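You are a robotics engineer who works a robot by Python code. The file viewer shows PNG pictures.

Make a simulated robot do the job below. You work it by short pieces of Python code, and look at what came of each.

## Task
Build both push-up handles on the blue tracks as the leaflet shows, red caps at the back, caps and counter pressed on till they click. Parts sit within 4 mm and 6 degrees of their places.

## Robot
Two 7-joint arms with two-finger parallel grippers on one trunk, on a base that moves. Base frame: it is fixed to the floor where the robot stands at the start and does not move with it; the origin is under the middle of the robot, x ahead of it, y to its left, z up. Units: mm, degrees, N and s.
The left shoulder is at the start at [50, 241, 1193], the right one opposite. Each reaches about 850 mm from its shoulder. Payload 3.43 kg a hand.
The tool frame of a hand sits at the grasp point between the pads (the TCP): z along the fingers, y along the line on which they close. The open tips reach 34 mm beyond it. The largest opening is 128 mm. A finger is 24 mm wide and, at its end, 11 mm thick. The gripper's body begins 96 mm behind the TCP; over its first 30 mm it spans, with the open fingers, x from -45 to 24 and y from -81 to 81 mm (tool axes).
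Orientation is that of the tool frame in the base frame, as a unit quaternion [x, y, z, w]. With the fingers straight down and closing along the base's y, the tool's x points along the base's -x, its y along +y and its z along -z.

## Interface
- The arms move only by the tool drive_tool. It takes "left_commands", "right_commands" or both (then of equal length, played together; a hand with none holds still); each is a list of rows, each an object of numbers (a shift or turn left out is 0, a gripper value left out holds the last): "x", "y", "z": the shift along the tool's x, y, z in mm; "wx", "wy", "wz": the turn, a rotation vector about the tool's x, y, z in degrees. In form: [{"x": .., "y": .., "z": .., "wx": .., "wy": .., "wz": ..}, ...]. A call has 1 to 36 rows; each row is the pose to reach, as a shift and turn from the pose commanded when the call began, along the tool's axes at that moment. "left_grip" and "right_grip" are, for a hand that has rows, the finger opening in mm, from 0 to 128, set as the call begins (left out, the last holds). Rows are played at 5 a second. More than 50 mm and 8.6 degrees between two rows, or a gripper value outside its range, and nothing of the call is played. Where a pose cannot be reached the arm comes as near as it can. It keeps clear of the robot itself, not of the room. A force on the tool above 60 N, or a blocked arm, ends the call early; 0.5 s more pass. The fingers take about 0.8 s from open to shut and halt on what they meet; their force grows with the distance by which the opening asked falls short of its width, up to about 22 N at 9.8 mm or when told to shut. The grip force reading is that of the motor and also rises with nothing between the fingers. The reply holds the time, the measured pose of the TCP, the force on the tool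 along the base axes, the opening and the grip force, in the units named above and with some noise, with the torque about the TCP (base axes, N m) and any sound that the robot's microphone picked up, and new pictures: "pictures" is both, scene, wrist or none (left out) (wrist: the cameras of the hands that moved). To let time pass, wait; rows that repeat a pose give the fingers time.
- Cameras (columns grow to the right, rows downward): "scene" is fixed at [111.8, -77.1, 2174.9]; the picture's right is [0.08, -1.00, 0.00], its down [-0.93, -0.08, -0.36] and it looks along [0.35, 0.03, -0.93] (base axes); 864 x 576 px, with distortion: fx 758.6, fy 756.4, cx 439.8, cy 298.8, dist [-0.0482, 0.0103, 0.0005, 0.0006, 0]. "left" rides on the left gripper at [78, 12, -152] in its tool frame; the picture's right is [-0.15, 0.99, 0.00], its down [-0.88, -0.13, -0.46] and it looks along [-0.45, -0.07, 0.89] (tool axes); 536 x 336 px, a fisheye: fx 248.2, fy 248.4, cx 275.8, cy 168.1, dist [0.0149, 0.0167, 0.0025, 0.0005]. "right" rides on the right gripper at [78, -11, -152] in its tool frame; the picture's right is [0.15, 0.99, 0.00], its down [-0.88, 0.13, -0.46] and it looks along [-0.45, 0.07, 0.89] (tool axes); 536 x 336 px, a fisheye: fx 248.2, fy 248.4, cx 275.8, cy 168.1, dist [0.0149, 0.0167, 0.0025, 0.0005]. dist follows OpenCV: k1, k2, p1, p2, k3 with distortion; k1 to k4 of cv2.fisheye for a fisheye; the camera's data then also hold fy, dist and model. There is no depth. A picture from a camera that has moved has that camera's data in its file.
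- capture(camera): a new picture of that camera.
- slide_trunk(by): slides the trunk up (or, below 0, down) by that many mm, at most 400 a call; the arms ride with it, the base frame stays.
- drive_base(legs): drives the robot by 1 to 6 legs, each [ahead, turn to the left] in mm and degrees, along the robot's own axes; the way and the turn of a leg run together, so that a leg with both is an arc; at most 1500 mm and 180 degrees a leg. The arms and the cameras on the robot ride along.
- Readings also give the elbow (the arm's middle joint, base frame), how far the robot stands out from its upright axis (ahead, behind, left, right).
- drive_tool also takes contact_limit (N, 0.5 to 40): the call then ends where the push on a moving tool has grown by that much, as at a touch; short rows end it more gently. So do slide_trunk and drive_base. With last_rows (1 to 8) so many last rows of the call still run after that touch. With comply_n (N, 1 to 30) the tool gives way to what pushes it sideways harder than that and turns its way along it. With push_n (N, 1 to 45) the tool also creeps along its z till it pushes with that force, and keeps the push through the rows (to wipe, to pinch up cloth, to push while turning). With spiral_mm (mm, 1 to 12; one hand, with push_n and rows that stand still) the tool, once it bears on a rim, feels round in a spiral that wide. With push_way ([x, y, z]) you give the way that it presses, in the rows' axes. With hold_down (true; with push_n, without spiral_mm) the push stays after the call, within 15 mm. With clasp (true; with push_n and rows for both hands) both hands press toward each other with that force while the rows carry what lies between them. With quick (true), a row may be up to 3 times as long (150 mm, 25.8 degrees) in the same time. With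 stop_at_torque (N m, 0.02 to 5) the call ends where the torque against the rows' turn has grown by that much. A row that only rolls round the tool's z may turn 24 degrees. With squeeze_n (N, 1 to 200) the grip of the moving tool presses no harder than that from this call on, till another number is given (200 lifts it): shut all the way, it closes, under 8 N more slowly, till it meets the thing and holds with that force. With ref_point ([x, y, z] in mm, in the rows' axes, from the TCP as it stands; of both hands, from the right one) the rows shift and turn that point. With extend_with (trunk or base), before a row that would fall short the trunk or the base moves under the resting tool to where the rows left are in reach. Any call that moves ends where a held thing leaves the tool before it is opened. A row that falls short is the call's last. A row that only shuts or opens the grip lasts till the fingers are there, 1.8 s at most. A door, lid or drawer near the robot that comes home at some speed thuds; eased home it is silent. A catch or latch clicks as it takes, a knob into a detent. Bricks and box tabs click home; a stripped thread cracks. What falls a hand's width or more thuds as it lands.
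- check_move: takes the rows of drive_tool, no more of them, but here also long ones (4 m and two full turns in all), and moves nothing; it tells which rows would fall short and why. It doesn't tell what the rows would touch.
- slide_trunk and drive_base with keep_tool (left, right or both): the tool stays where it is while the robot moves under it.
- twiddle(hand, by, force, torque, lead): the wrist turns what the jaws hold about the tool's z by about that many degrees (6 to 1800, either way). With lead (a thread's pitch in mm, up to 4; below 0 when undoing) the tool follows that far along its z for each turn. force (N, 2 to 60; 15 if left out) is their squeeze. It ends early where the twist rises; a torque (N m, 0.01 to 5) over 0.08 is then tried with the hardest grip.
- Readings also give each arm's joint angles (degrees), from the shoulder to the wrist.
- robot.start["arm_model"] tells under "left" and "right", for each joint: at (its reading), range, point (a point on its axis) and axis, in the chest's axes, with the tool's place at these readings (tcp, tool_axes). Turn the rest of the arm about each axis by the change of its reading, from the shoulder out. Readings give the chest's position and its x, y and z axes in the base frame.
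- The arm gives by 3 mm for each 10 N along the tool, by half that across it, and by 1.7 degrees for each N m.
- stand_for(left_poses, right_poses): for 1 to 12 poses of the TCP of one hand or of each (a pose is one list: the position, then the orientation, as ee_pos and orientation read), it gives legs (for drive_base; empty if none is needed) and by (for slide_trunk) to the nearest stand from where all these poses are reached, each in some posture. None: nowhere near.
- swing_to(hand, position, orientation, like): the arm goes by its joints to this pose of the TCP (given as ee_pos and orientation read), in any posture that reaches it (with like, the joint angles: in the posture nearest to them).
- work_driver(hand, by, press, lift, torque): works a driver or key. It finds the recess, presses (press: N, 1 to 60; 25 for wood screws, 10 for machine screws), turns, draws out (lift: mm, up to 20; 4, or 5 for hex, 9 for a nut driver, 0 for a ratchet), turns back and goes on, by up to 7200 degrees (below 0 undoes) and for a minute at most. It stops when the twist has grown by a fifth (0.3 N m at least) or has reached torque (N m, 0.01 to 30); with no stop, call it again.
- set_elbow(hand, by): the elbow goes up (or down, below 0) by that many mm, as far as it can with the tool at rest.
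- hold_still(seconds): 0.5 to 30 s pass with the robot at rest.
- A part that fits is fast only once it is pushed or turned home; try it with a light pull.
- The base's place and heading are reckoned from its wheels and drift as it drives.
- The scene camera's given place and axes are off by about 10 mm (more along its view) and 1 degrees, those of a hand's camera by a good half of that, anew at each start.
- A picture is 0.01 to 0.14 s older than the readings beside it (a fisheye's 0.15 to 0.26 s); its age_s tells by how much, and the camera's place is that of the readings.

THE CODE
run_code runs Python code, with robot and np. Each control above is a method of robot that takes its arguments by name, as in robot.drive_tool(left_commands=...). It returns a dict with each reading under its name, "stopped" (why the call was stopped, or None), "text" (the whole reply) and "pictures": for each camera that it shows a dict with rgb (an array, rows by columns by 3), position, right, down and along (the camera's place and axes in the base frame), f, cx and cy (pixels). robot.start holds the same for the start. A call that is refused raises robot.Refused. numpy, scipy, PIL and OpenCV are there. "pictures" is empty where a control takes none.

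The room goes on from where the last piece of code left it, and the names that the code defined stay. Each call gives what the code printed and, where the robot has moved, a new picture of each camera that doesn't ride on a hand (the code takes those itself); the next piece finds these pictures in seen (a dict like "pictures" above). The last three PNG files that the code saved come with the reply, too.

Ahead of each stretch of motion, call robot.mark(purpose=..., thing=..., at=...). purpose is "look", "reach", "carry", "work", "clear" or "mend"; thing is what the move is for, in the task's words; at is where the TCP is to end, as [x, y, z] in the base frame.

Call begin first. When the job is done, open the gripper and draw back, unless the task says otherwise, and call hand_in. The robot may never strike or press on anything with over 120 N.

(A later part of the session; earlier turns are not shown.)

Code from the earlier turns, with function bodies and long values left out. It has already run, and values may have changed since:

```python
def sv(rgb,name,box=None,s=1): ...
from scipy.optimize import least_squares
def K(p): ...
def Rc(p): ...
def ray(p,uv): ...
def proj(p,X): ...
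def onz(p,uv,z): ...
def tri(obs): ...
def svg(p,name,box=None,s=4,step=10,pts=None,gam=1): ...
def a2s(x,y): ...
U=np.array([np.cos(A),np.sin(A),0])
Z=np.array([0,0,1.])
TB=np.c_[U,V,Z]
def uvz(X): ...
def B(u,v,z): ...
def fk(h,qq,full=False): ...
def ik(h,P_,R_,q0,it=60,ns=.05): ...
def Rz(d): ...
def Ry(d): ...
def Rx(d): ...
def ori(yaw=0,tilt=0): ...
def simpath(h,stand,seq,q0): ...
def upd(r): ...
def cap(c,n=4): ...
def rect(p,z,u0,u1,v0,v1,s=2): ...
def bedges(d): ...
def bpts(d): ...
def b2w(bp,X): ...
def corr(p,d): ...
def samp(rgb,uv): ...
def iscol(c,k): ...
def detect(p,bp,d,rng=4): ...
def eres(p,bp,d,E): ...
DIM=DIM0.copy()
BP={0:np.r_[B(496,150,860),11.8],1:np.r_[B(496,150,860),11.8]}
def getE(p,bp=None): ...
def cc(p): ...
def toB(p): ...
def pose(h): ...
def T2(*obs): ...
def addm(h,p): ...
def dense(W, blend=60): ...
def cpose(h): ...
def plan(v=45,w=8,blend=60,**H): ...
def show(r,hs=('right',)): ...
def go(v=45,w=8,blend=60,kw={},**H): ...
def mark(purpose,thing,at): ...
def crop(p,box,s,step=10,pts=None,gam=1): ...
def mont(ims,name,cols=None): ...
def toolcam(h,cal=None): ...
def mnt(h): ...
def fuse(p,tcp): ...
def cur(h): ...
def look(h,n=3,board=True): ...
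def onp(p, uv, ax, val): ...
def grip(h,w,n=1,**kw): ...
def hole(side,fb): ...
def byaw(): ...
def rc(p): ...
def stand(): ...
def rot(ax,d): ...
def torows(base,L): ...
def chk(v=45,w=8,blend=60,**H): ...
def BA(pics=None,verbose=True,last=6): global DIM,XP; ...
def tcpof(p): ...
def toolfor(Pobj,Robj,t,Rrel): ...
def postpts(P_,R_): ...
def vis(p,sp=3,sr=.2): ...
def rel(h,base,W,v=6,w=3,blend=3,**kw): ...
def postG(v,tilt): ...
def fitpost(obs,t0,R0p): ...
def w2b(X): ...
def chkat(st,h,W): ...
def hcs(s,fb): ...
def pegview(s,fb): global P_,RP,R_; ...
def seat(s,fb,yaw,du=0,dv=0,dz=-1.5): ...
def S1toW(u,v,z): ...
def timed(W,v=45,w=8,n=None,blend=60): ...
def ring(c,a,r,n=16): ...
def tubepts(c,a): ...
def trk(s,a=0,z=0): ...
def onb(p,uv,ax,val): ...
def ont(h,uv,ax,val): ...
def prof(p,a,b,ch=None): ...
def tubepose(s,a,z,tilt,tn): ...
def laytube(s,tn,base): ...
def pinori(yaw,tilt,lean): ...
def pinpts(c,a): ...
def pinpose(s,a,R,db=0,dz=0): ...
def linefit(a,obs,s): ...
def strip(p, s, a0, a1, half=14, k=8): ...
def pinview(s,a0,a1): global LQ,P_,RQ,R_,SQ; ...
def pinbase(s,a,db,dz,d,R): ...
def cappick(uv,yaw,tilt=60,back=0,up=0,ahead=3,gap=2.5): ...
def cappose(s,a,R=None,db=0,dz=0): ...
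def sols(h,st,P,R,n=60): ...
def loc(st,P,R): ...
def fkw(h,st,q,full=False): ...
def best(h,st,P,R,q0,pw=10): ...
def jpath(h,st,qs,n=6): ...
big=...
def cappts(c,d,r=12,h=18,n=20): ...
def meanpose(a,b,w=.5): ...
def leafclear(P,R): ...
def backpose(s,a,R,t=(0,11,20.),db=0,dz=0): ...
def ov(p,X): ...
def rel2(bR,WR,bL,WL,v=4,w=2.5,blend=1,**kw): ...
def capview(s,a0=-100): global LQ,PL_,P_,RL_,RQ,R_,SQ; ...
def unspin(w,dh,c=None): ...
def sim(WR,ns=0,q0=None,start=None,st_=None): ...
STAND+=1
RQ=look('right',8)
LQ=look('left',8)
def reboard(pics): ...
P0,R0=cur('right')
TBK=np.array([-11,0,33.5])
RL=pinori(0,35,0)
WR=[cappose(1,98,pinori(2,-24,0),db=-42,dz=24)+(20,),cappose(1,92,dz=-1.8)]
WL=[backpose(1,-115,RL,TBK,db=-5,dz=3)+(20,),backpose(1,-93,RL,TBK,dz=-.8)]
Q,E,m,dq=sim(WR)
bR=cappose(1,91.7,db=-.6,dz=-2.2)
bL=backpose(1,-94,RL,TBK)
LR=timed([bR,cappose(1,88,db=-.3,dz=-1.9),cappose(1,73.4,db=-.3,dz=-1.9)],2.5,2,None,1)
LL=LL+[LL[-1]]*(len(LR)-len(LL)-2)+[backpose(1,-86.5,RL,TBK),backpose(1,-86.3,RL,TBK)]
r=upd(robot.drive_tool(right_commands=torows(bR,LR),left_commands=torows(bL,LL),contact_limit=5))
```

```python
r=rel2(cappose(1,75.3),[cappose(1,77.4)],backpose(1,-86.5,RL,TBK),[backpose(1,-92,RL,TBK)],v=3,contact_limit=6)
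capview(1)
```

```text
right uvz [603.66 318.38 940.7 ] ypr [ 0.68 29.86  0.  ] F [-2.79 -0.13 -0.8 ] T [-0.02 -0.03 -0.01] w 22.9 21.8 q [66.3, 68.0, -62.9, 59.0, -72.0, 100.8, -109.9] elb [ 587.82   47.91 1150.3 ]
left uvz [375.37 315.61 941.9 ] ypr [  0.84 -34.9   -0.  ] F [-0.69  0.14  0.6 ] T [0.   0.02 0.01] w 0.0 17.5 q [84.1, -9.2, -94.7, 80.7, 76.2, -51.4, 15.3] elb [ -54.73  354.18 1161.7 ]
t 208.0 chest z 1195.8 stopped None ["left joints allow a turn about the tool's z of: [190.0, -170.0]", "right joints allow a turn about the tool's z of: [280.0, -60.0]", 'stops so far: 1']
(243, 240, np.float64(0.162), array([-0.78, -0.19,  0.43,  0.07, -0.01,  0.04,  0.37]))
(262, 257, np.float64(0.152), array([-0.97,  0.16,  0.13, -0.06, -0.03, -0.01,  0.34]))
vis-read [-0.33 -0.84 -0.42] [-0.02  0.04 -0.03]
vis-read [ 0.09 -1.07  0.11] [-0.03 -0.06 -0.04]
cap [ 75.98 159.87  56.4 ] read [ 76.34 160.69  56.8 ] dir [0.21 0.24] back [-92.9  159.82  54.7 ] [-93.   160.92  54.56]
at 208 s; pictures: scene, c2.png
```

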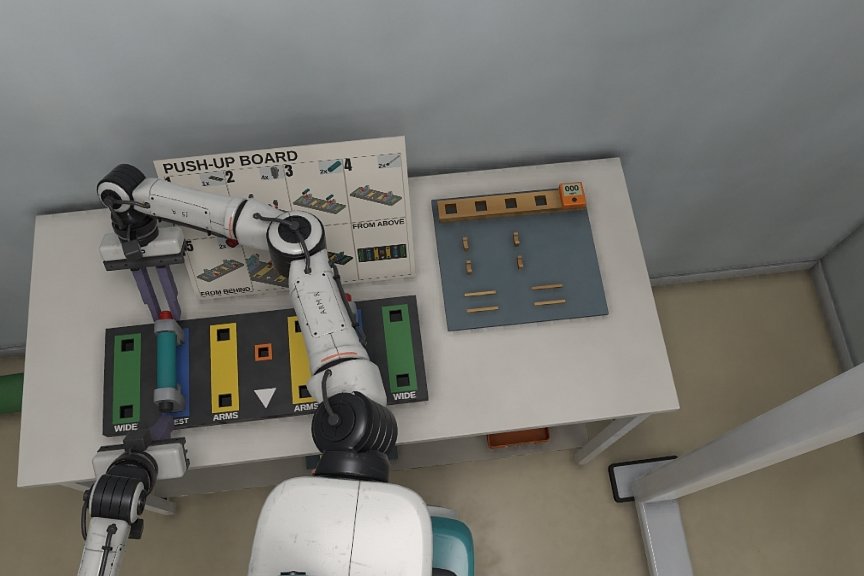

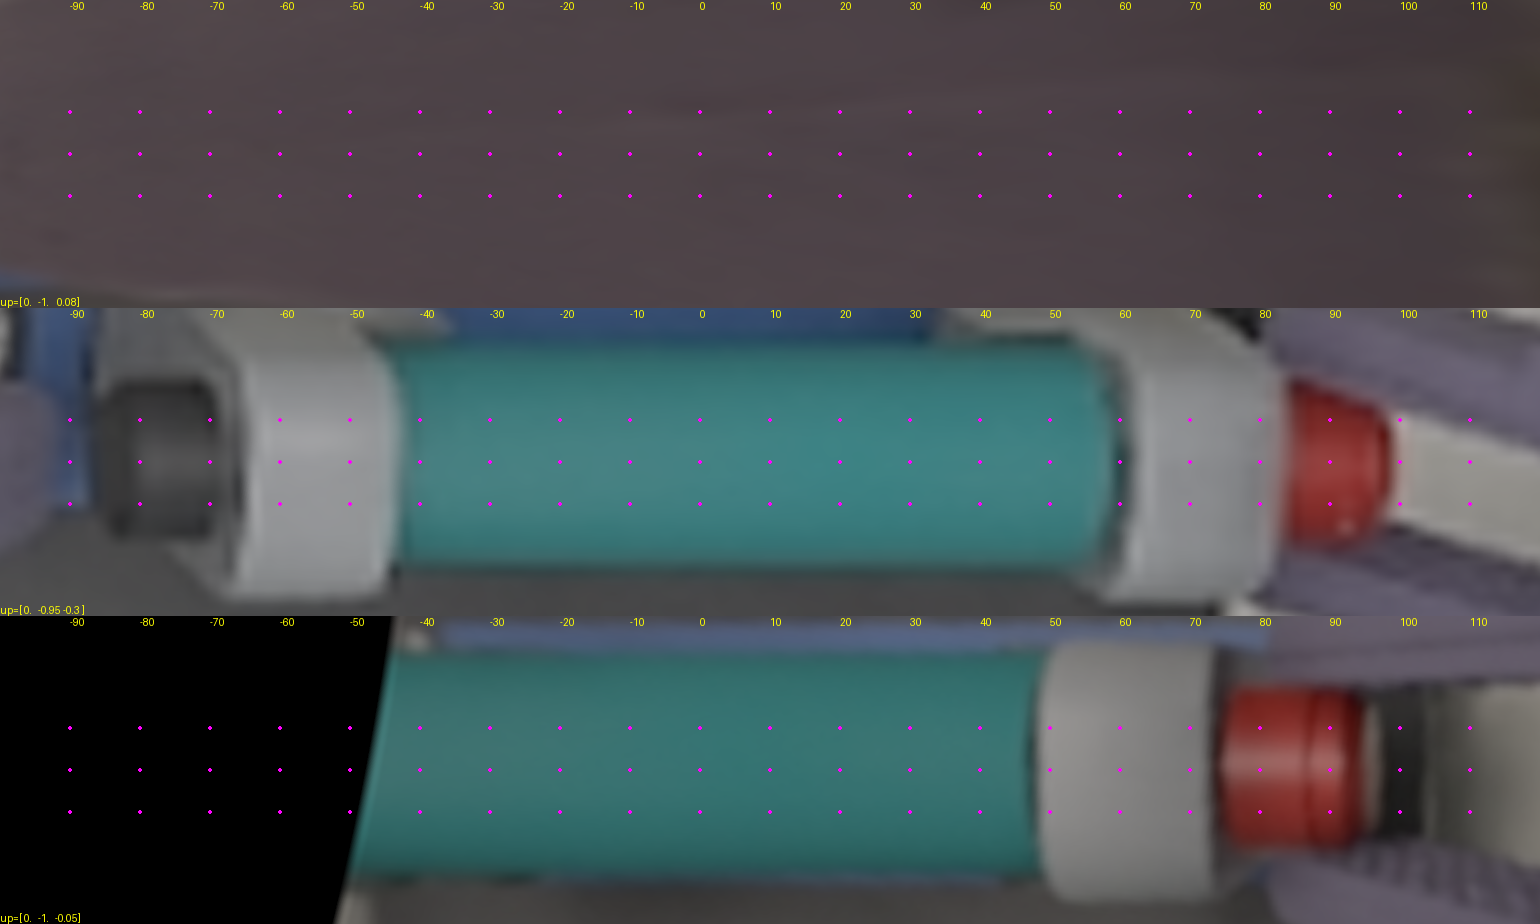

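```python
r=rel('right',cappose(1,77.4),[cappose(1,73.4,dz=-.8,db=-.3)],v=4)
mark('clear','red cap',B(570,280,1000))
r=grip('right',44)
SQ=cap('scene',8);SQ['stand']=0;RQ=look('right',6);vis(RQ)
mont([strip(p,1,-100,120,22,7) for p in (SQ,RQ)],'c2.png',1)
mont([crop(SQ,(545,170,600,220),14,10,None,.7)],'c.png')
st=stand();P0,R0=cur('right')
def cpick(c,tilt,up=0,back=0,yaw=0,gap=3):
    R=ori(yaw,tilt);P=B(c[0]-back,c[1],c[2]+gap+up)
    return P-R@np.array([3,0,26.])*[1,1,0]-(R@np.array([12,0,34.]))*[0,0,1],R
CN=(775,-464.6,868);SK=uvz(b2w(BP[STAND],[DIM[7],0,0]));print(SK,DIM)
for hd in (30,40,50):
    for tilt in (10,20,30,40):
        s_=(st[0],st[1],hd,st[3])
        q,m,e=best('right',s_,*cpick(CN,tilt),[80,100,-90,60,-80,60,-160]);q2,m2,e2=best('right',s_,*cpick(SK,tilt),[90,20,-100,100,-80,80,-60])
        print(hd,tilt,np.round(q),round(m),round(e),np.round(q2),round(m2),round(e2))
```

```text
right uvz [599.38 316.93 939.3 ] ypr [ 0.68 29.86  0.  ] F [1.67 0.16 0.4 ] T [-0.04 -0.02 -0.01] w 22.9 21.9 q [65.8, 68.5, -62.8, 60.6, -71.6, 100.1, -109.0] elb [ 594.3    44.71 1153.6 ]
t 209.1 chest z 1195.8 stopped None ["right joints allow a turn about the tool's z of: [280.0, -60.0]", 'stops so far: 1']
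right uvz [599.01 317.11 939.3 ] ypr [ 0.68 29.86  0.  ] F [-0.25  0.26 -0.7 ] T [ 0.02  0.04 -0.03] w 44.0 0.0 q [65.8, 68.4, -62.8, 60.5, -71.6, 100.2, -109.0] elb [ 595.64   44.74 1148.9 ]
t 209.8 chest z 1195.9 stopped None ["right joints allow a turn about the tool's z of: [280.0, -60.0]", 'stops so far: 1']
(248, 244, np.float64(0.155), array([-0.17,  0.03,  0.64,  0.03,  0.01,  0.07,  0.37]))
vis-read [-0.12 -0.11 -0.61] [ 0.01  0.02 -0.06]
[518.18 156.65 866.07] [ 72.01 160.05 248.16  23.93  83.    62.47  11.38  19.96   9.03  15.  ]
30 10 [  70.   77.  -74.   45.  -90.   74. -183.] -11 2 [  95.   19. -107.   91.  -96.   77.  -77.] 38 0
30 20 [  31.   87.  -40.   62.  -90.   61. -175.] -3 0 [  96.   16. -109.   97. -106.   79.  -66.] 36 0
30 30 [  79.   95.  -97.   74.  -90.   44. -169.] 3 0 [  97.   12. -113.  101. -114.   83.  -56.] 32 0
30 40 [  26.  102.  -62.   83.  -90.   18. -156.] 16 0 [  97.    6. -118.  103. -121.   88.  -46.] 27 0
40 10 [ 127.   96. -132.   51.  -89.   73. -184.] -12 2 [  96.   33. -108.  102.  -98.   78.  -70.] 37 0
40 20 [ 102.  105. -110.   66.  -90.   61. -178.] -6 1 [  97.   29. -111.  107. -107.   81.  -59.] 34 0
40 30 [  90.  112. -106.   77.  -90.   45. -173.] -1 0 [  99.   24. -116.  111. -115.   85.  -48.] 30 0
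40 40 [  74.  115. -104.   85.  -90.   23. -166.] 6 0 [  99.   17. -122.  112. -120.   90.  -39.] 25 0
50 10 [ 103.  110. -106.   52.  -90.   74. -187.] -15 4 [  96.   48. -109.  112. -101.   80.  -64.] 32 0
50 20 [  98.  120. -104.   66.  -90.   62. -183.] -11 2 [  98.   44. -113.  117. -110.   83.  -53.] 27 0
50 30 [  95.  127. -106.   76.  -90.   47. -180.] -8 1 [ 100.   37. -119.  120. -116.   88.  -43.] 24 0
50 40 [  90.  132. -110.   83.  -90.   30. -177.] -5 1 [ 100.   28. -125.  121. -121.   93.  -32.] 22 0
at 210 s; pictures: scene, c2.png, c.png
```

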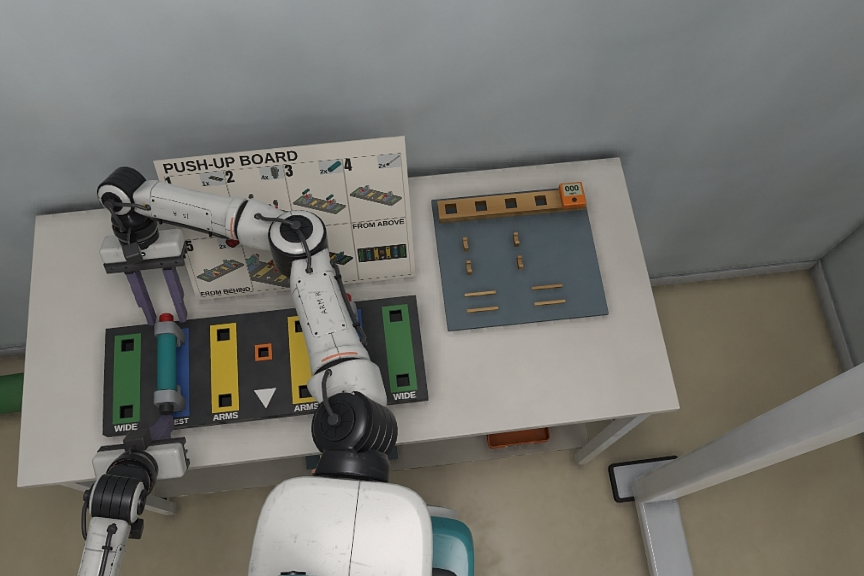

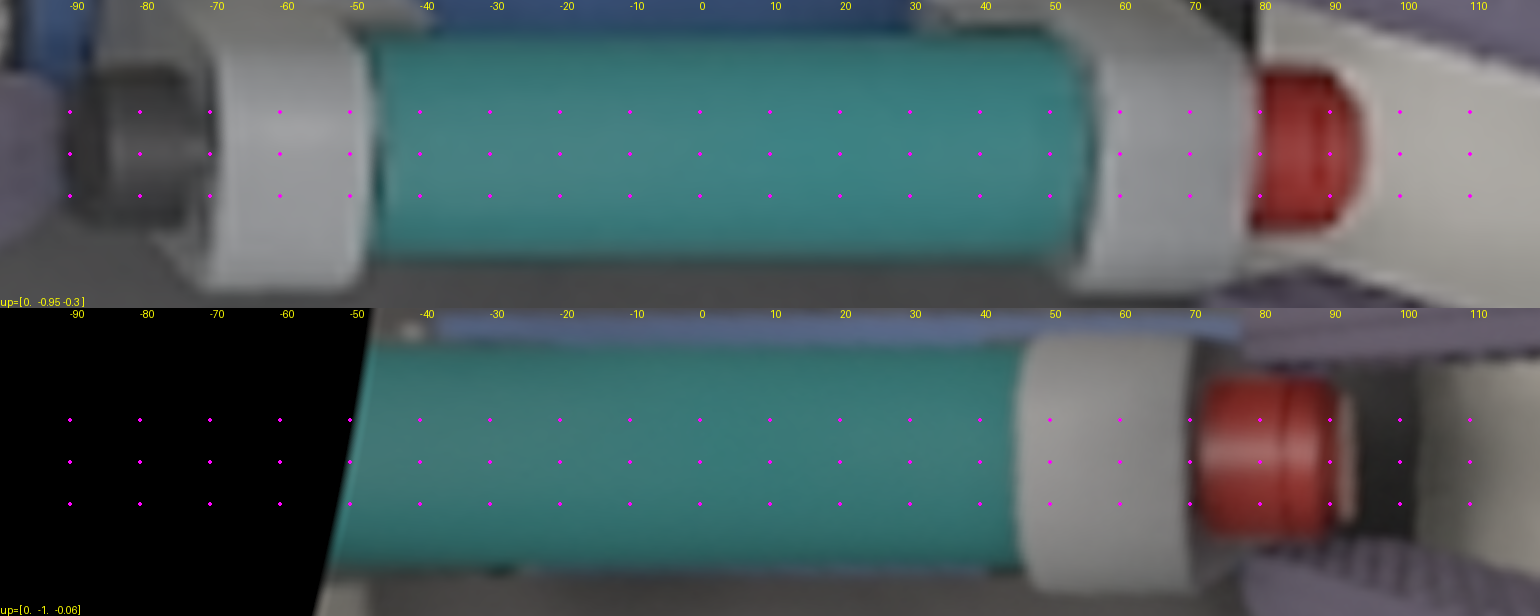

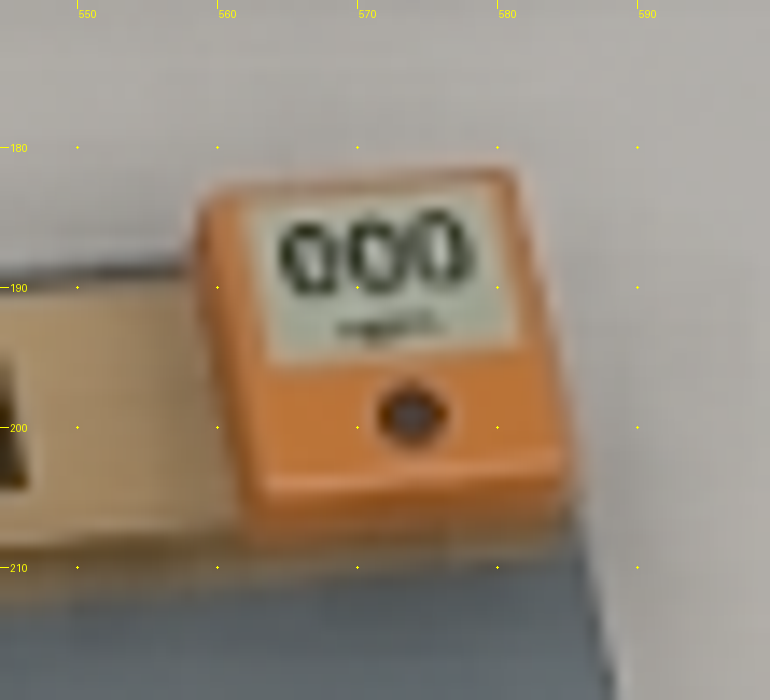

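```python
print('table back',onp(SQ,[(620,158),(560,164),(450,174.5)],2,840))
print('counter top',onp(SQ,[(560,183),(581.2,181.3),(585.5,202.3),(563,204.6),(574,199)],2,886.4))
print('rack holes',onp(SQ,[(450.5,208.5),(481,205.5),(511,203),(540.5,200.3)],2,868))
for hd in (35,45,55):
    for tilt in (0,10,20):
        s_=(st[0],st[1],hd,st[3])
        q,m,e=best('right',s_,*cpick(CN,tilt,yaw=-90),[90,100,-90,60,-80,80,-100]);q2,m2,e2=best('right',s_,*cpick(SK,tilt,yaw=-90),[90,20,-100,100,-80,80,10])
        print(hd,tilt,np.round(q),round(m),round(e),np.round(q2),round(m2),round(e2))
for hd in (15,20):
    for tilt in (30,35):
        s_=(st[0],st[1],hd,st[3])
        q,m,e=best('right',s_,*cpick(CN,tilt),[80,70,-90,60,-80,60,-160]);q2,m2,e2=best('right',s_,*cpick(SK,tilt),[90,20,-100,100,-80,80,-60])
        print(hd,tilt,np.round(q),round(m),round(e),np.round(q2),round(m2),round(e2))
```

```text
table back [[ 868.22 -596.11  840.  ]
 [ 866.92 -467.92  840.  ]
 [ 866.24 -237.67  840.  ]]
counter top [[ 797.29 -447.33  886.4 ]
 [ 796.66 -490.2   886.4 ]
 [ 749.26 -489.76  886.4 ]
 [ 748.94 -444.6   886.4 ]
 [ 758.9  -468.49  886.4 ]]
rack holes [[ 773.6  -226.06  868.  ]
 [ 773.7  -286.92  868.  ]
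 [ 772.84 -346.98  868.  ]
 [ 772.56 -406.47  868.  ]]
35 0 [  80.   65.  -93.    9.  -78.   84. -112.] 7 2 [  94.   28. -106.   90.  -86.   76.    7.] 39 0
35 10 [  86.   73. -102.   34.  -87.   80.  -94.] 32 0 [  97.   18. -112.   79.  -79.   82.    3.] 33 0
35 20 [  87.   74. -103.   44.  -99.   80.  -83.] 35 0 [  98.    7. -118.   66.  -72.   89.   -1.] 26 0
45 0 [  76.   85.  -99.   22.  -70.   81. -110.] 20 0 [  94.   43. -106.  102.  -90.   77.   13.] 38 0
45 10 [-17.  96. -17.  41. -70.  72. -95.] 39 0 [  98.   34. -112.   92.  -82.   82.   10.] 33 0
45 20 [-15.  98. -19.  51. -82.  71. -82.] 44 0 [  99.   24. -118.   81.  -74.   88.    7.] 27 0
55 0 [   9.   93.  -91.   17.   -8.   76. -123.] 15 0 [  94.   60. -106.  112.  -93.   78.   17.] 32 0
55 10 [  19.  103.  -83.   41.  -38.   62. -106.] 39 0 [  99.   50. -112.  103.  -85.   83.   16.] 32 0
55 20 [ 33. 105. -83.  52. -68.  63. -88.] 42 0 [ 101.   41. -118.   93.  -78.   88.   13.] 27 0
15 30 [  86.   69. -102.   63.  -90.   46. -169.] 3 0 [  86.   -3. -101.   86. -123.   88.  -72.] 20 0
15 35 [  94.   72. -114.   69.  -91.   37. -163.] 9 0 [  85.   -4. -103.   88. -127.   90.  -68.] 19 0
20 30 [  89.   78. -106.   68.  -90.   45. -168.] 4 0 [  91.    2. -106.   91. -118.   85.  -65.] 25 0
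20 35 [  96.   81. -116.   73.  -93.   37. -162.] 10 0 [  90.   -0. -108.   93. -122.   87.  -61.] 23 0
at 210 s; pictures: none, as the robot has not moved
```

```python
print('wall foot',onp(SQ,[(660,284),(800,270)],2,0))
dh=-42
def sc2w(uv,z): return uvz(b2w(BP[STAND],onb(SQ,uv,2,z-866.07)))
print(sc2w([(560,183),(581.2,181.3),(585.5,202.3),(563,204.6),(574,199)],886.4))
carry=unspin((B(600,-200,1000),ori(-70,0)),dh);print(uvz(carry[0]))
WR=[(P0+58*Z+3*U,pinori(0,-24,0),18),carry]
WL=[(cur('left')[0]-50*U+25*Z,RL,30),unspin((B(350,380,990),ori(-10,45)),dh)];print(uvz(WL[-1][0]))
nxt=[unspin(w,dh) for w in (cpick(CN,15,up=45,yaw=-90),cpick(CN,15,yaw=-90),cpick(CN,15,up=45,yaw=-90),(B(580,-150,1010),ori(-90,15)),(B(519,100,1010),ori(-90,15)),cpick(SK,15,yaw=-90))]
chk(w=6,right=WR,left=WL);chk(w=6,right=WR+nxt)
for k in (0,1,2,6):
    Q,E,m,dq=sim(WR+nxt[:k]);print(np.round(Q[-1]),round(E),round(m),round(dq))
print([leafclear(*unspin(carry,a)) for a in range(0,46,5)])
```

```text
wall foot [[  885.09  -939.02     0.  ]
 [  882.54 -1405.81     0.  ]]
[[ 801.57 -439.88  886.4 ]
 [ 801.35 -482.75  886.4 ]
 [ 753.96 -482.76  886.4 ]
 [ 753.21 -437.6   886.4 ]
 [ 763.39 -461.4   886.4 ]]
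[ 573.11  213.81 1000.  ]
[ -0.77 477.55 990.  ]
14 every row is in reach
36 right hand would fall short: row 29, 30, 31, 32, 33, 34, 35, 36 (row 29: the arm would meet the other arm; short by 24.0 mm and 0.0 degrees; another posture of the arm reaches the last pose; with extend_with the robot looks for a place from which the rows are in reach)
[ 67.  94. -61. 113. -86.  95. -53.] 0 12 9
[  68.   79.  -62.   44. -112.   91.  -90.] 0 12 12
[  61.   78.  -63.   42. -108.   85.  -88.] 0 12 14
[  70.   17.  -71.   76. -111.  113.    1.] 0 0 15
[102, 84, 70, 60, 54, 52, 54, 60, 98, None]
at 210 s; pictures: scene
```

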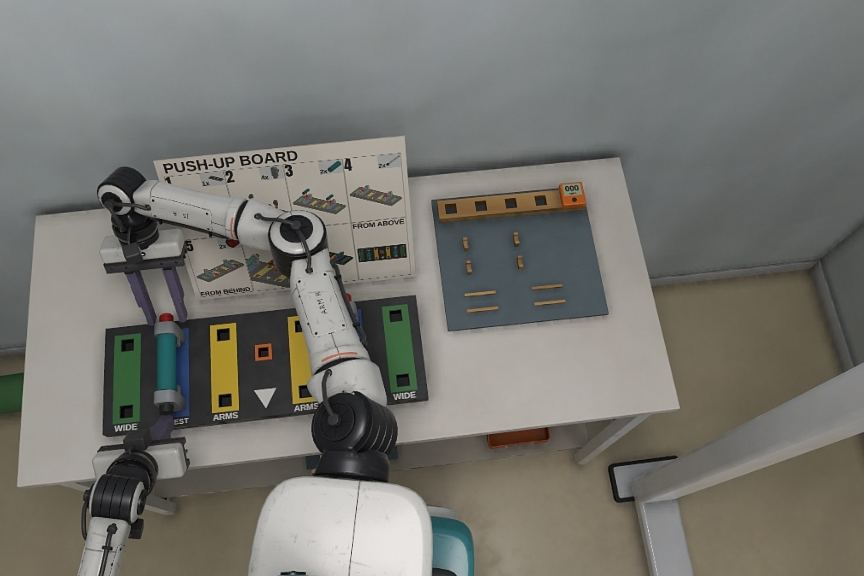

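```python
r=go(w=6,kw=dict(right_grip=76),right=WR,left=WL)
if not r['stopped'] and 'out of reach' not in r['text']:
    mark('reach','counter',cpick(CN,12,yaw=-90)[0])
    r=upd(robot.drive_base(legs=[[0,-40.5]]));show(r,['right','left']);print(stand())
    STAND+=1;BP[STAND]=BP[STAND-1].copy()
    RQ=look('right',8);LQ=look('left',8);big(RQ,'r.png');big(LQ,'l.png')
```

```text
right uvz [575.09 212.9  999.  ] ypr [-27.78   0.11  -0.02] F [-0.72  0.97 -0.9 ] T [ 0.    0.01 -0.01] w 76.0 0.0 q [68.3, 95.1, -62.0, 113.0, -85.6, 95.0, -54.4] elb [ 597.85  -84.54 1208.6 ]
left uvz [ -0.58 477.41 988.8 ] ypr [ 31.86 -45.05  -0.46] F [ 0.29 -0.06  0.3 ] T [-0.04  0.03  0.01] w 0.0 17.8 q [86.3, 64.0, -93.6, 122.9, 72.6, -41.4, 18.0] elb [-418.76  270.86 1185.2 ]
t 212.9 chest z 1195.8 stopped None ["left joints allow a turn about the tool's z of: [210.0, -160.0]", "right joints allow a turn about the tool's z of: [220.0, -110.0]", 'stops so far: 1']
right uvz [ 607.53 -177.08 1000.5 ] ypr [-67.24   0.31   0.1 ] F [ 0.55 -0.32  0.  ] T [ 0.   -0.03 -0.03] w 76.0 0.0 q [68.2, 95.0, -62.0, 112.9, -85.6, 95.0, -54.5] elb [ 434.63 -423.74 1207.4 ]
left uvz [330.86 392.53 990.1 ] ypr [ -7.33 -45.06  -0.62] F [-0.92 -0.01 -0.2 ] T [-0.   -0.02 -0.02] w 0.0 16.7 q [86.3, 63.9, -93.5, 122.9, 72.5, -41.4, 18.0] elb [-121.96  498.88 1181.8 ]
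t 215.3 chest z 1195.8 stopped None ['stops so far: 1']
(np.float64(45.75323102935232), np.float64(-25.495133856771805), 39.8, 1195.8)
(34, 34, np.float64(0.178), array([ 0.75, -1.46, -2.33, -0.23,  0.12, -0.22,  0.28]))
(219, 212, np.float64(0.167), array([-0.76, -1.17, -2.56,  0.05,  0.41, -0.03,  0.36]))
at 215 s; pictures: scene, r.png, l.png
```

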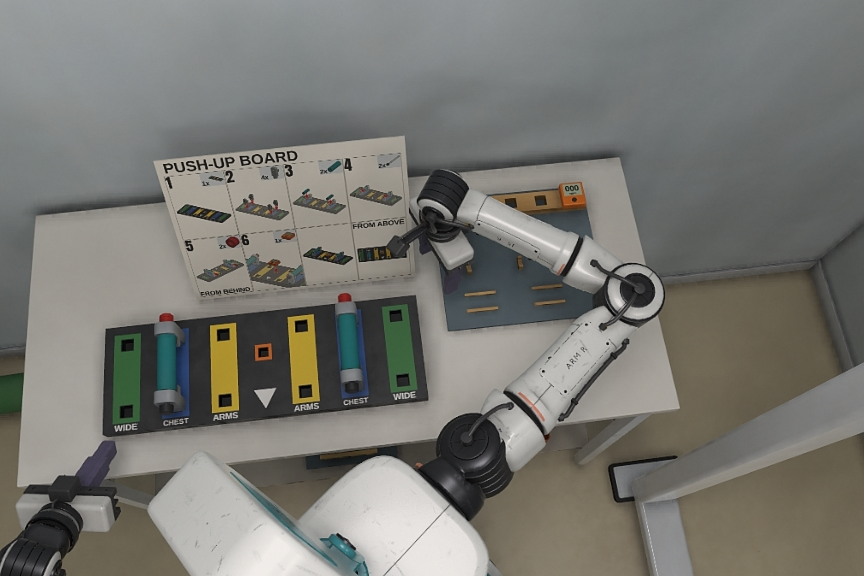

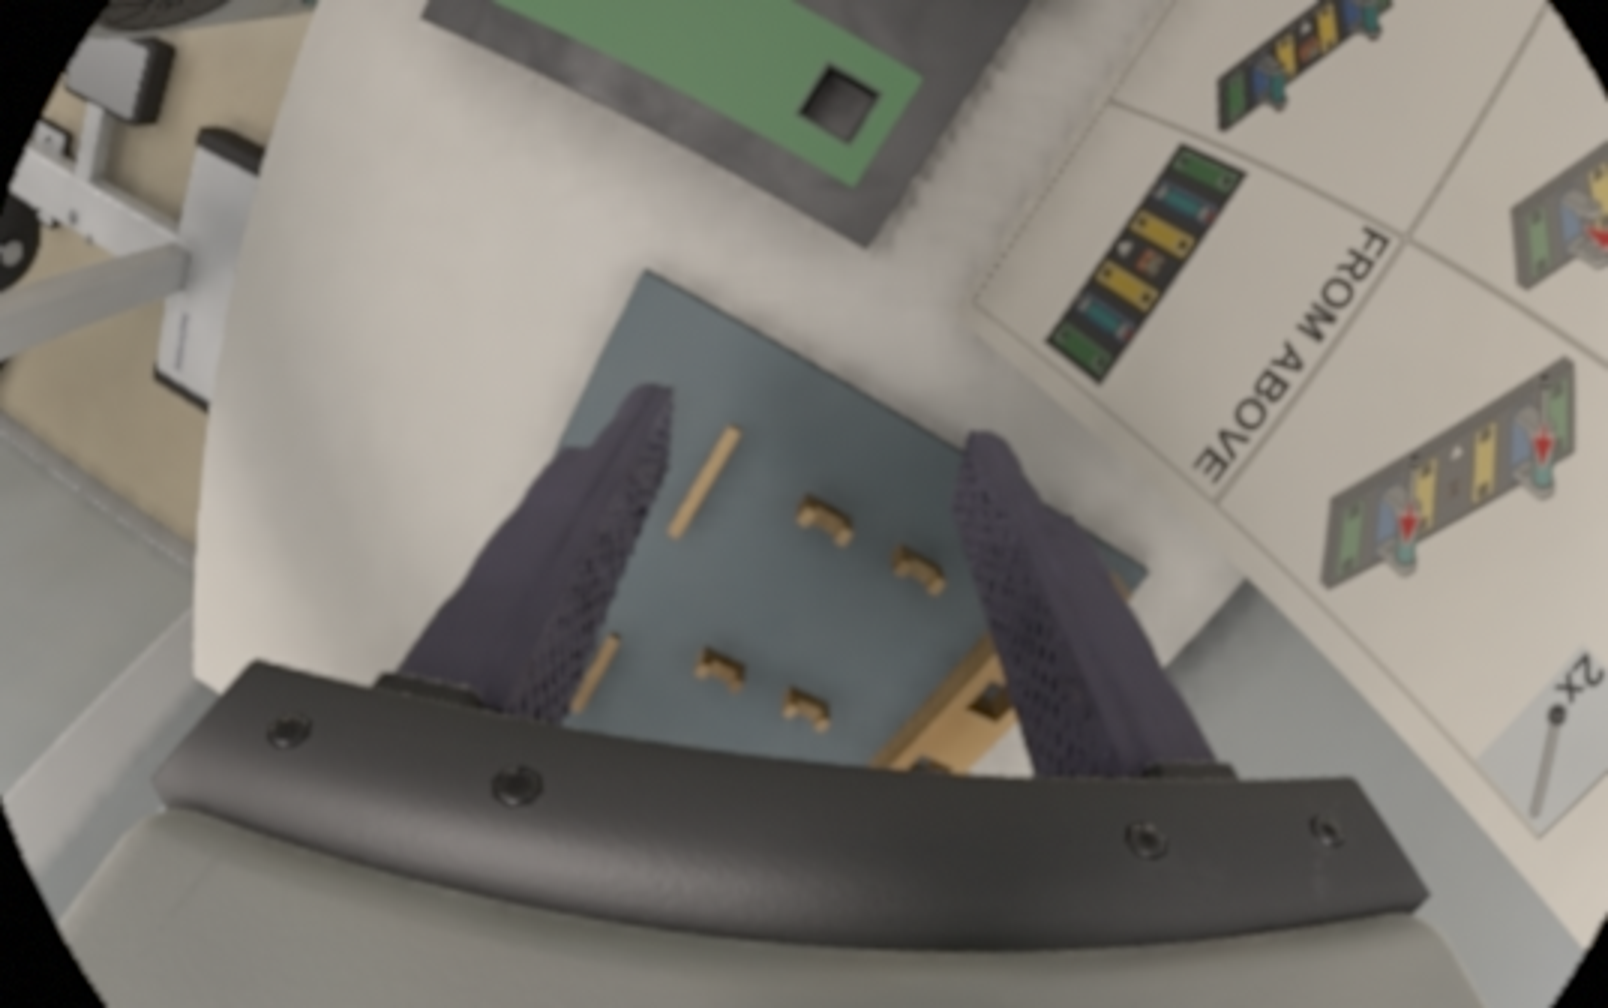

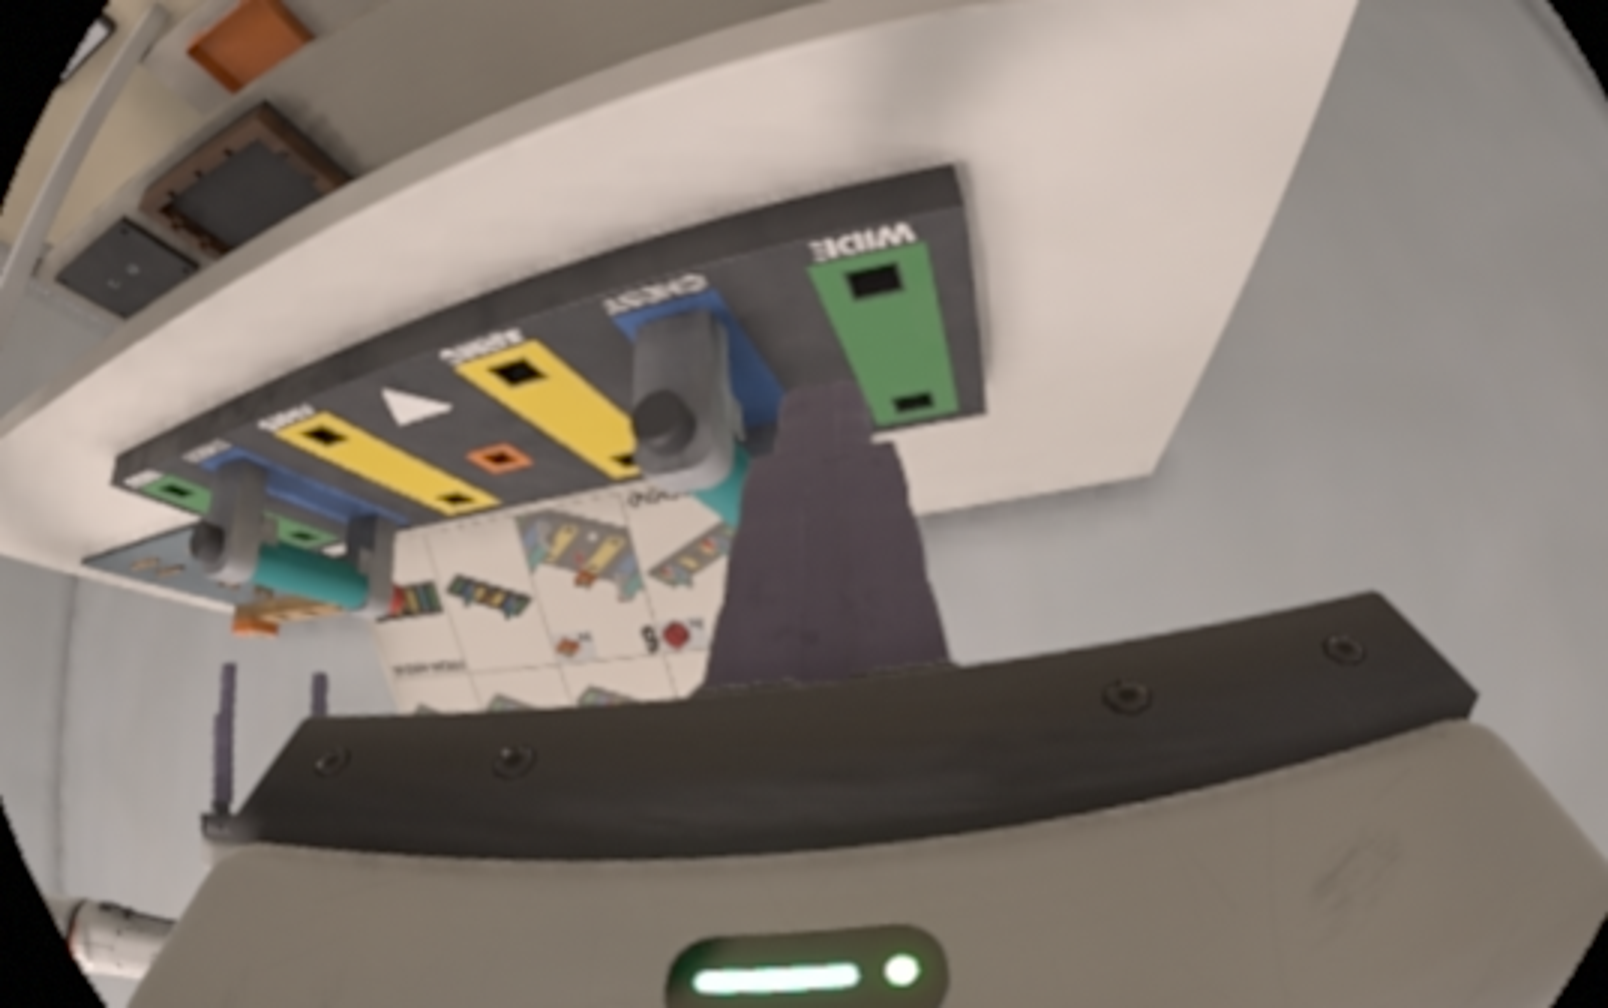

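```python
reboard([RQ,LQ]);st=stand();P0,R0=cur('right')
SQ=cap('scene',8);SQ['stand']=0
C=sc2w([(560,183),(581.2,181.3),(585.5,202.3),(563,204.6),(574,199)],886.4);print(C,C[:4].mean(0))
print('holes',sc2w([(450.5,208.5),(481,205.5),(511,203),(540.5,200.3)],868))
CN=(C[:4,0].mean(),C[4,1],868);SK=uvz(b2w(BP[STAND],[DIM[7],0,0]))
WR=[cpick(CN,13,up=32,yaw=-90)]
nxt=[cpick(CN,13,yaw=-90),cpick(CN,13,up=45,yaw=-90),(B(580,-150,1010),ori(-90,13)),(B(519,100,1010),ori(-90,13)),cpick(SK,13,yaw=-90)]
chk(w=6,right=WR+nxt)
Q,E,m,dq=sim(WR);print(np.round(Q[-1]),round(E),round(m),round(dq));print([leafclear(*w) for w in timed([(P0,R0)]+WR,40,6)])
if chk(v=40,w=6,right=WR):
    r=go(v=40,w=6,right=WR)
    RQ=look('right',8,board=False);big(RQ,'r.png')
```

```text
[-0.16  0.24 -0.02 -0.03 -0.02 -0.02  0.3 ]
[ 0.23 -0.29  0.07  0.03  0.08  0.07  0.36]
board moved by [ 1.36 -1.59  0.  ] -0.3261428881907152
[[ 799.63 -443.21  886.4 ]
 [ 799.17 -486.07  886.4 ]
 [ 751.77 -485.82  886.4 ]
 [ 751.28 -440.65  886.4 ]
 [ 761.33 -464.5   886.4 ]] [ 775.46 -463.94  886.4 ]
holes [[ 775.11 -222.02  868.  ]
 [ 775.44 -282.88  868.  ]
 [ 774.81 -342.95  868.  ]
 [ 774.76 -402.44  868.  ]]
30 every row is in reach
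[  67.   83.  -67.   41. -105.   88.  -92.] 0 20 11
[88, 70, None, None, None, None, None, None, None, None, None, None, None]
13 every row is in reach
right uvz [ 773.81 -462.31  938.1 ] ypr [-89.85 -12.88  -0.21] F [-0.56 -0.7  -0.3 ] T [-0.02  0.    0.02] w 76.0 0.1 q [62.1, 82.5, -60.4, 41.6, -106.7, 88.4, -91.8] elb [ 476.49 -379.87 1176.3 ]
t 218.2 chest z 1195.8 stopped None ["right joints allow a turn about the tool's z of: [260.0, -80.0]", 'stops so far: 1']
at 218 s; pictures: scene, r.png
```

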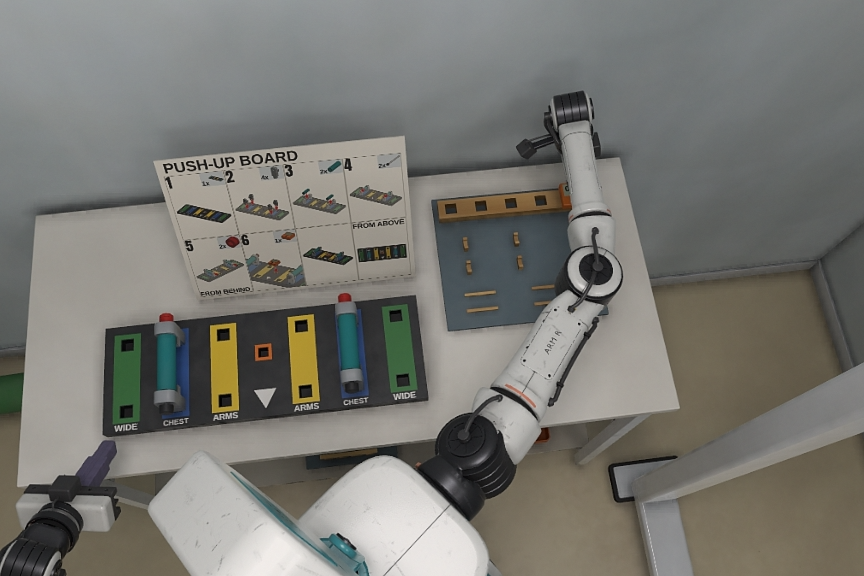

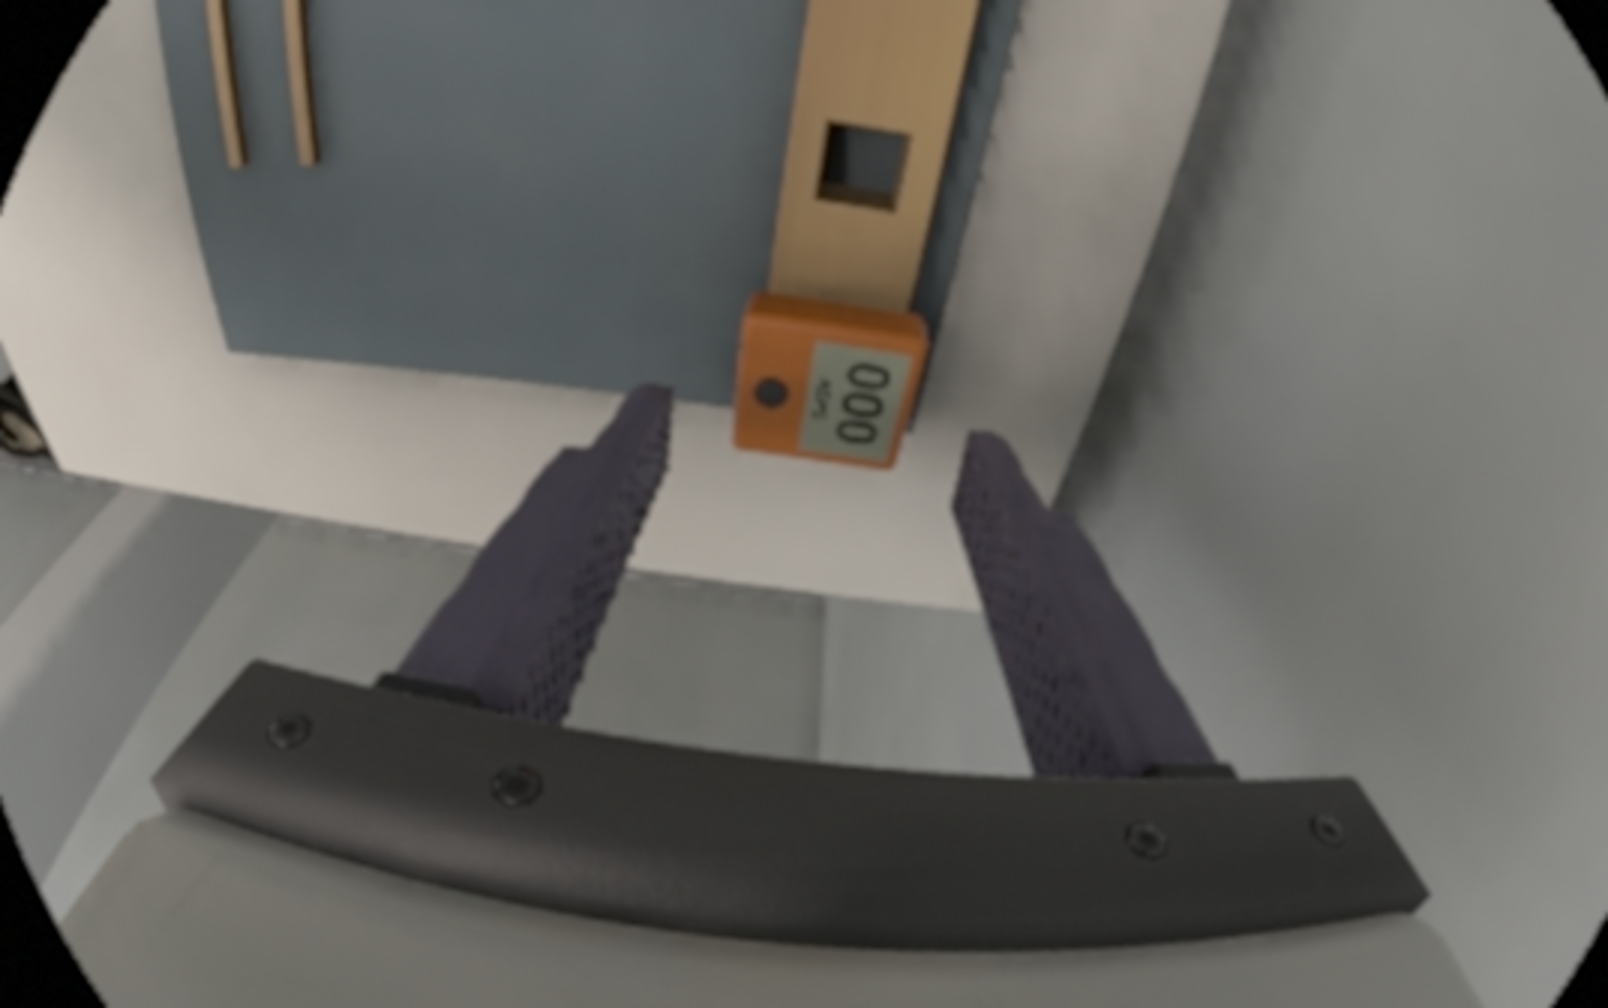

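```python
def boxpts(c,hu=25,hv=22,h=18,yaw=0):
    o=[]
    for z in (0,h):
        for t in np.linspace(-1,1,7):
            o+=[[t*hu,hv,z],[t*hu,-hv,z],[hu,t*hv,z],[-hu,t*hv,z]]
    return B(*c)+np.array(o)@(TB@Rz(yaw)).T
pts=proj(cc(RQ),boxpts(CN))
mont([crop(RQ,(235,85,320,165),10,10,None,.7),crop(RQ,(235,85,320,165),10,10,pts,.7)],'c.png')
f=lambda *a:[((x+.5)/3-.5,(y+.5)/3-.5) for x,y in a]
print(onp(RQ,f((828,121),(912,134),(895,211),(815,199)),2,868))
print(onp(RQ,f((771,393),(815,341),(912,355),(886,462),(798,452)),2,886.4))
print(onp(RQ,f((807,0),(769,290),(981,0),(910,305)),2,868))
```

```text
[[ 763.83 -392.12  868.  ]
 [ 785.61 -391.77  868.  ]
 [ 785.33 -413.57  868.  ]
 [ 763.69 -413.87  868.  ]]
[[ 759.62 -465.49  886.4 ]
 [ 769.43 -447.28  886.4 ]
 [ 795.79 -446.9   886.4 ]
 [ 795.97 -483.45  886.4 ]
 [ 769.72 -484.42  886.4 ]]
[[ 754.   -361.82  868.  ]
 [ 754.68 -442.64  868.  ]
 [ 795.49 -353.88  868.  ]
 [ 795.03 -440.49  868.  ]]
at 218 s; pictures: c.png
```

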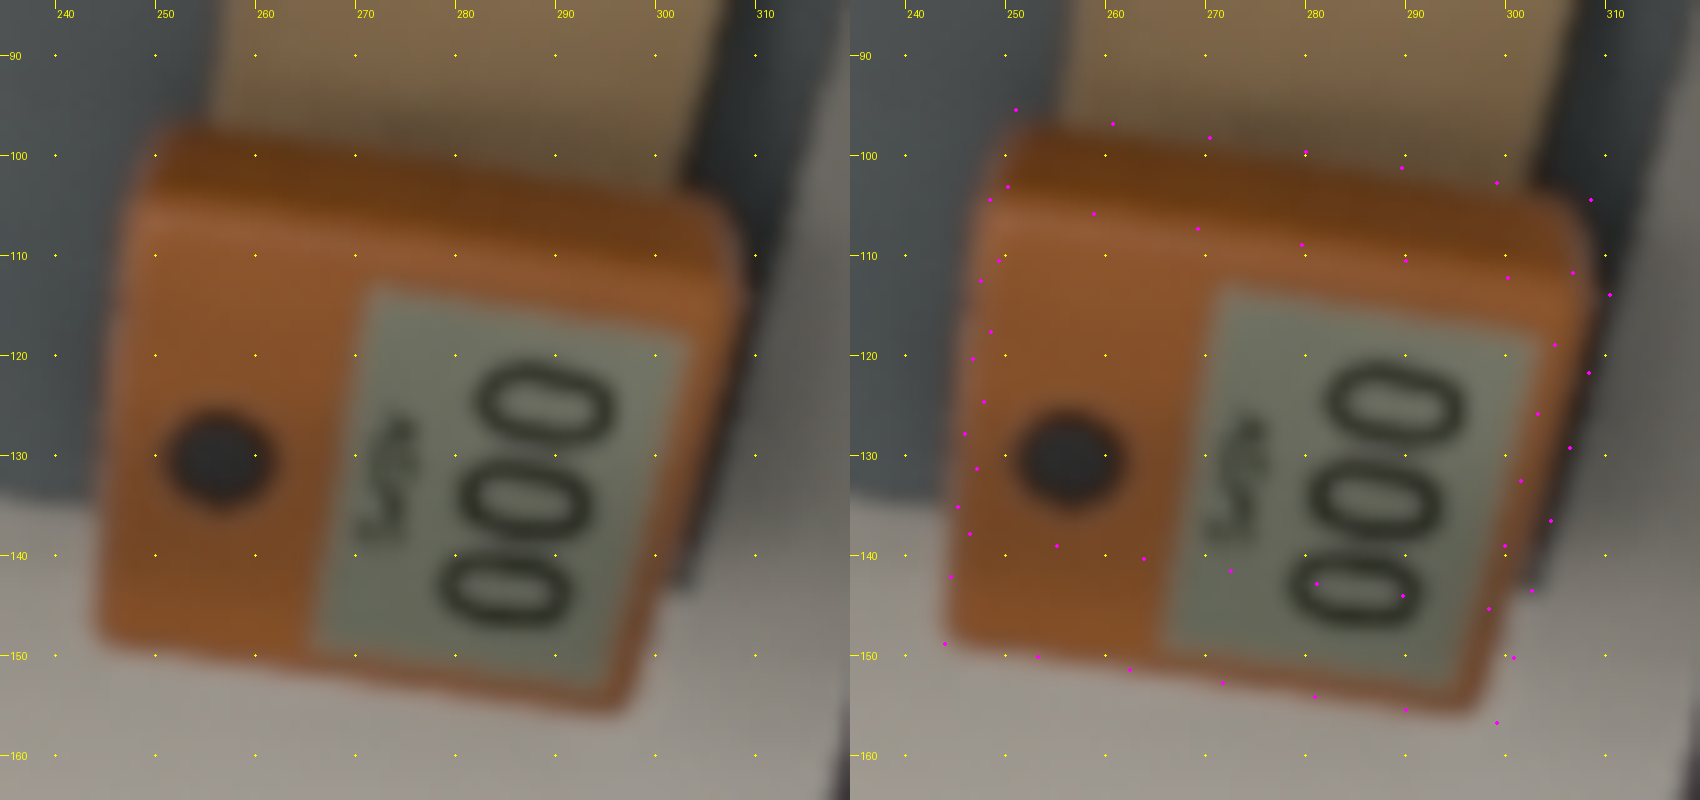

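```python
base=meanpose(WR[0],RQ['tcp'],.7)
CN=(774.7,-464.7,868);Wp=cpick(CN,13,yaw=-89.6,gap=3.5)
r=rel('right',base,[Wp],v=5,contact_limit=4)
RQ=look('right',6,board=False);P_,R_=RQ['tcp'];print('err',uvz(P_-Wp[0]))
if not r['stopped'] and np.linalg.norm(P_-Wp[0])<2.5:
    r=grip('right',30)
    RQ=look('right',8,board=False);P_,R_=RQ['tcp']
tcn=R_.T@(B(*CN)-P_);Rcn=R_.T@TB@Rz(.4);print(tcn)
pts=proj(cc(RQ),boxpts(CN,h=20,yaw=.4))
mont([crop(RQ,(225,95,320,185),9,10,None,.7),crop(RQ,(225,95,320,185),9,10,pts,.7)],'c.png')
```

```text
right uvz [ 774.65 -464.63  908.8 ] ypr [-90.14 -13.01   0.22] F [-0.06  0.22  0.3 ] T [-0.04 -0.02  0.02] w 76.0 0.0 q [57.6, 81.6, -61.6, 40.3, -103.1, 83.5, -91.4] elb [ 475.79 -376.35 1168.4 ]
t 220.1 chest z 1195.8 stopped None ["right joints allow a turn about the tool's z of: [260.0, -80.0]", 'stops so far: 1']
err [-0.15 -2.11  0.52]
right uvz [ 774.65 -464.63  908.8 ] ypr [-90.06 -13.     0.22] F [-0.57  0.22 -0.6 ] T [-0.03 -0.   -0.03] w 48.9 22.1 q [57.6, 81.6, -61.6, 40.3, -103.1, 83.4, -91.4] elb [ 475.79 -376.35 1168.4 ]
t 221.1 chest z 1195.8 stopped None ["right joints allow a turn about the tool's z of: [260.0, -80.0]", 'stops so far: 1']
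[ 8.17  0.03 39.05]
at 221 s; pictures: scene, c.png
```

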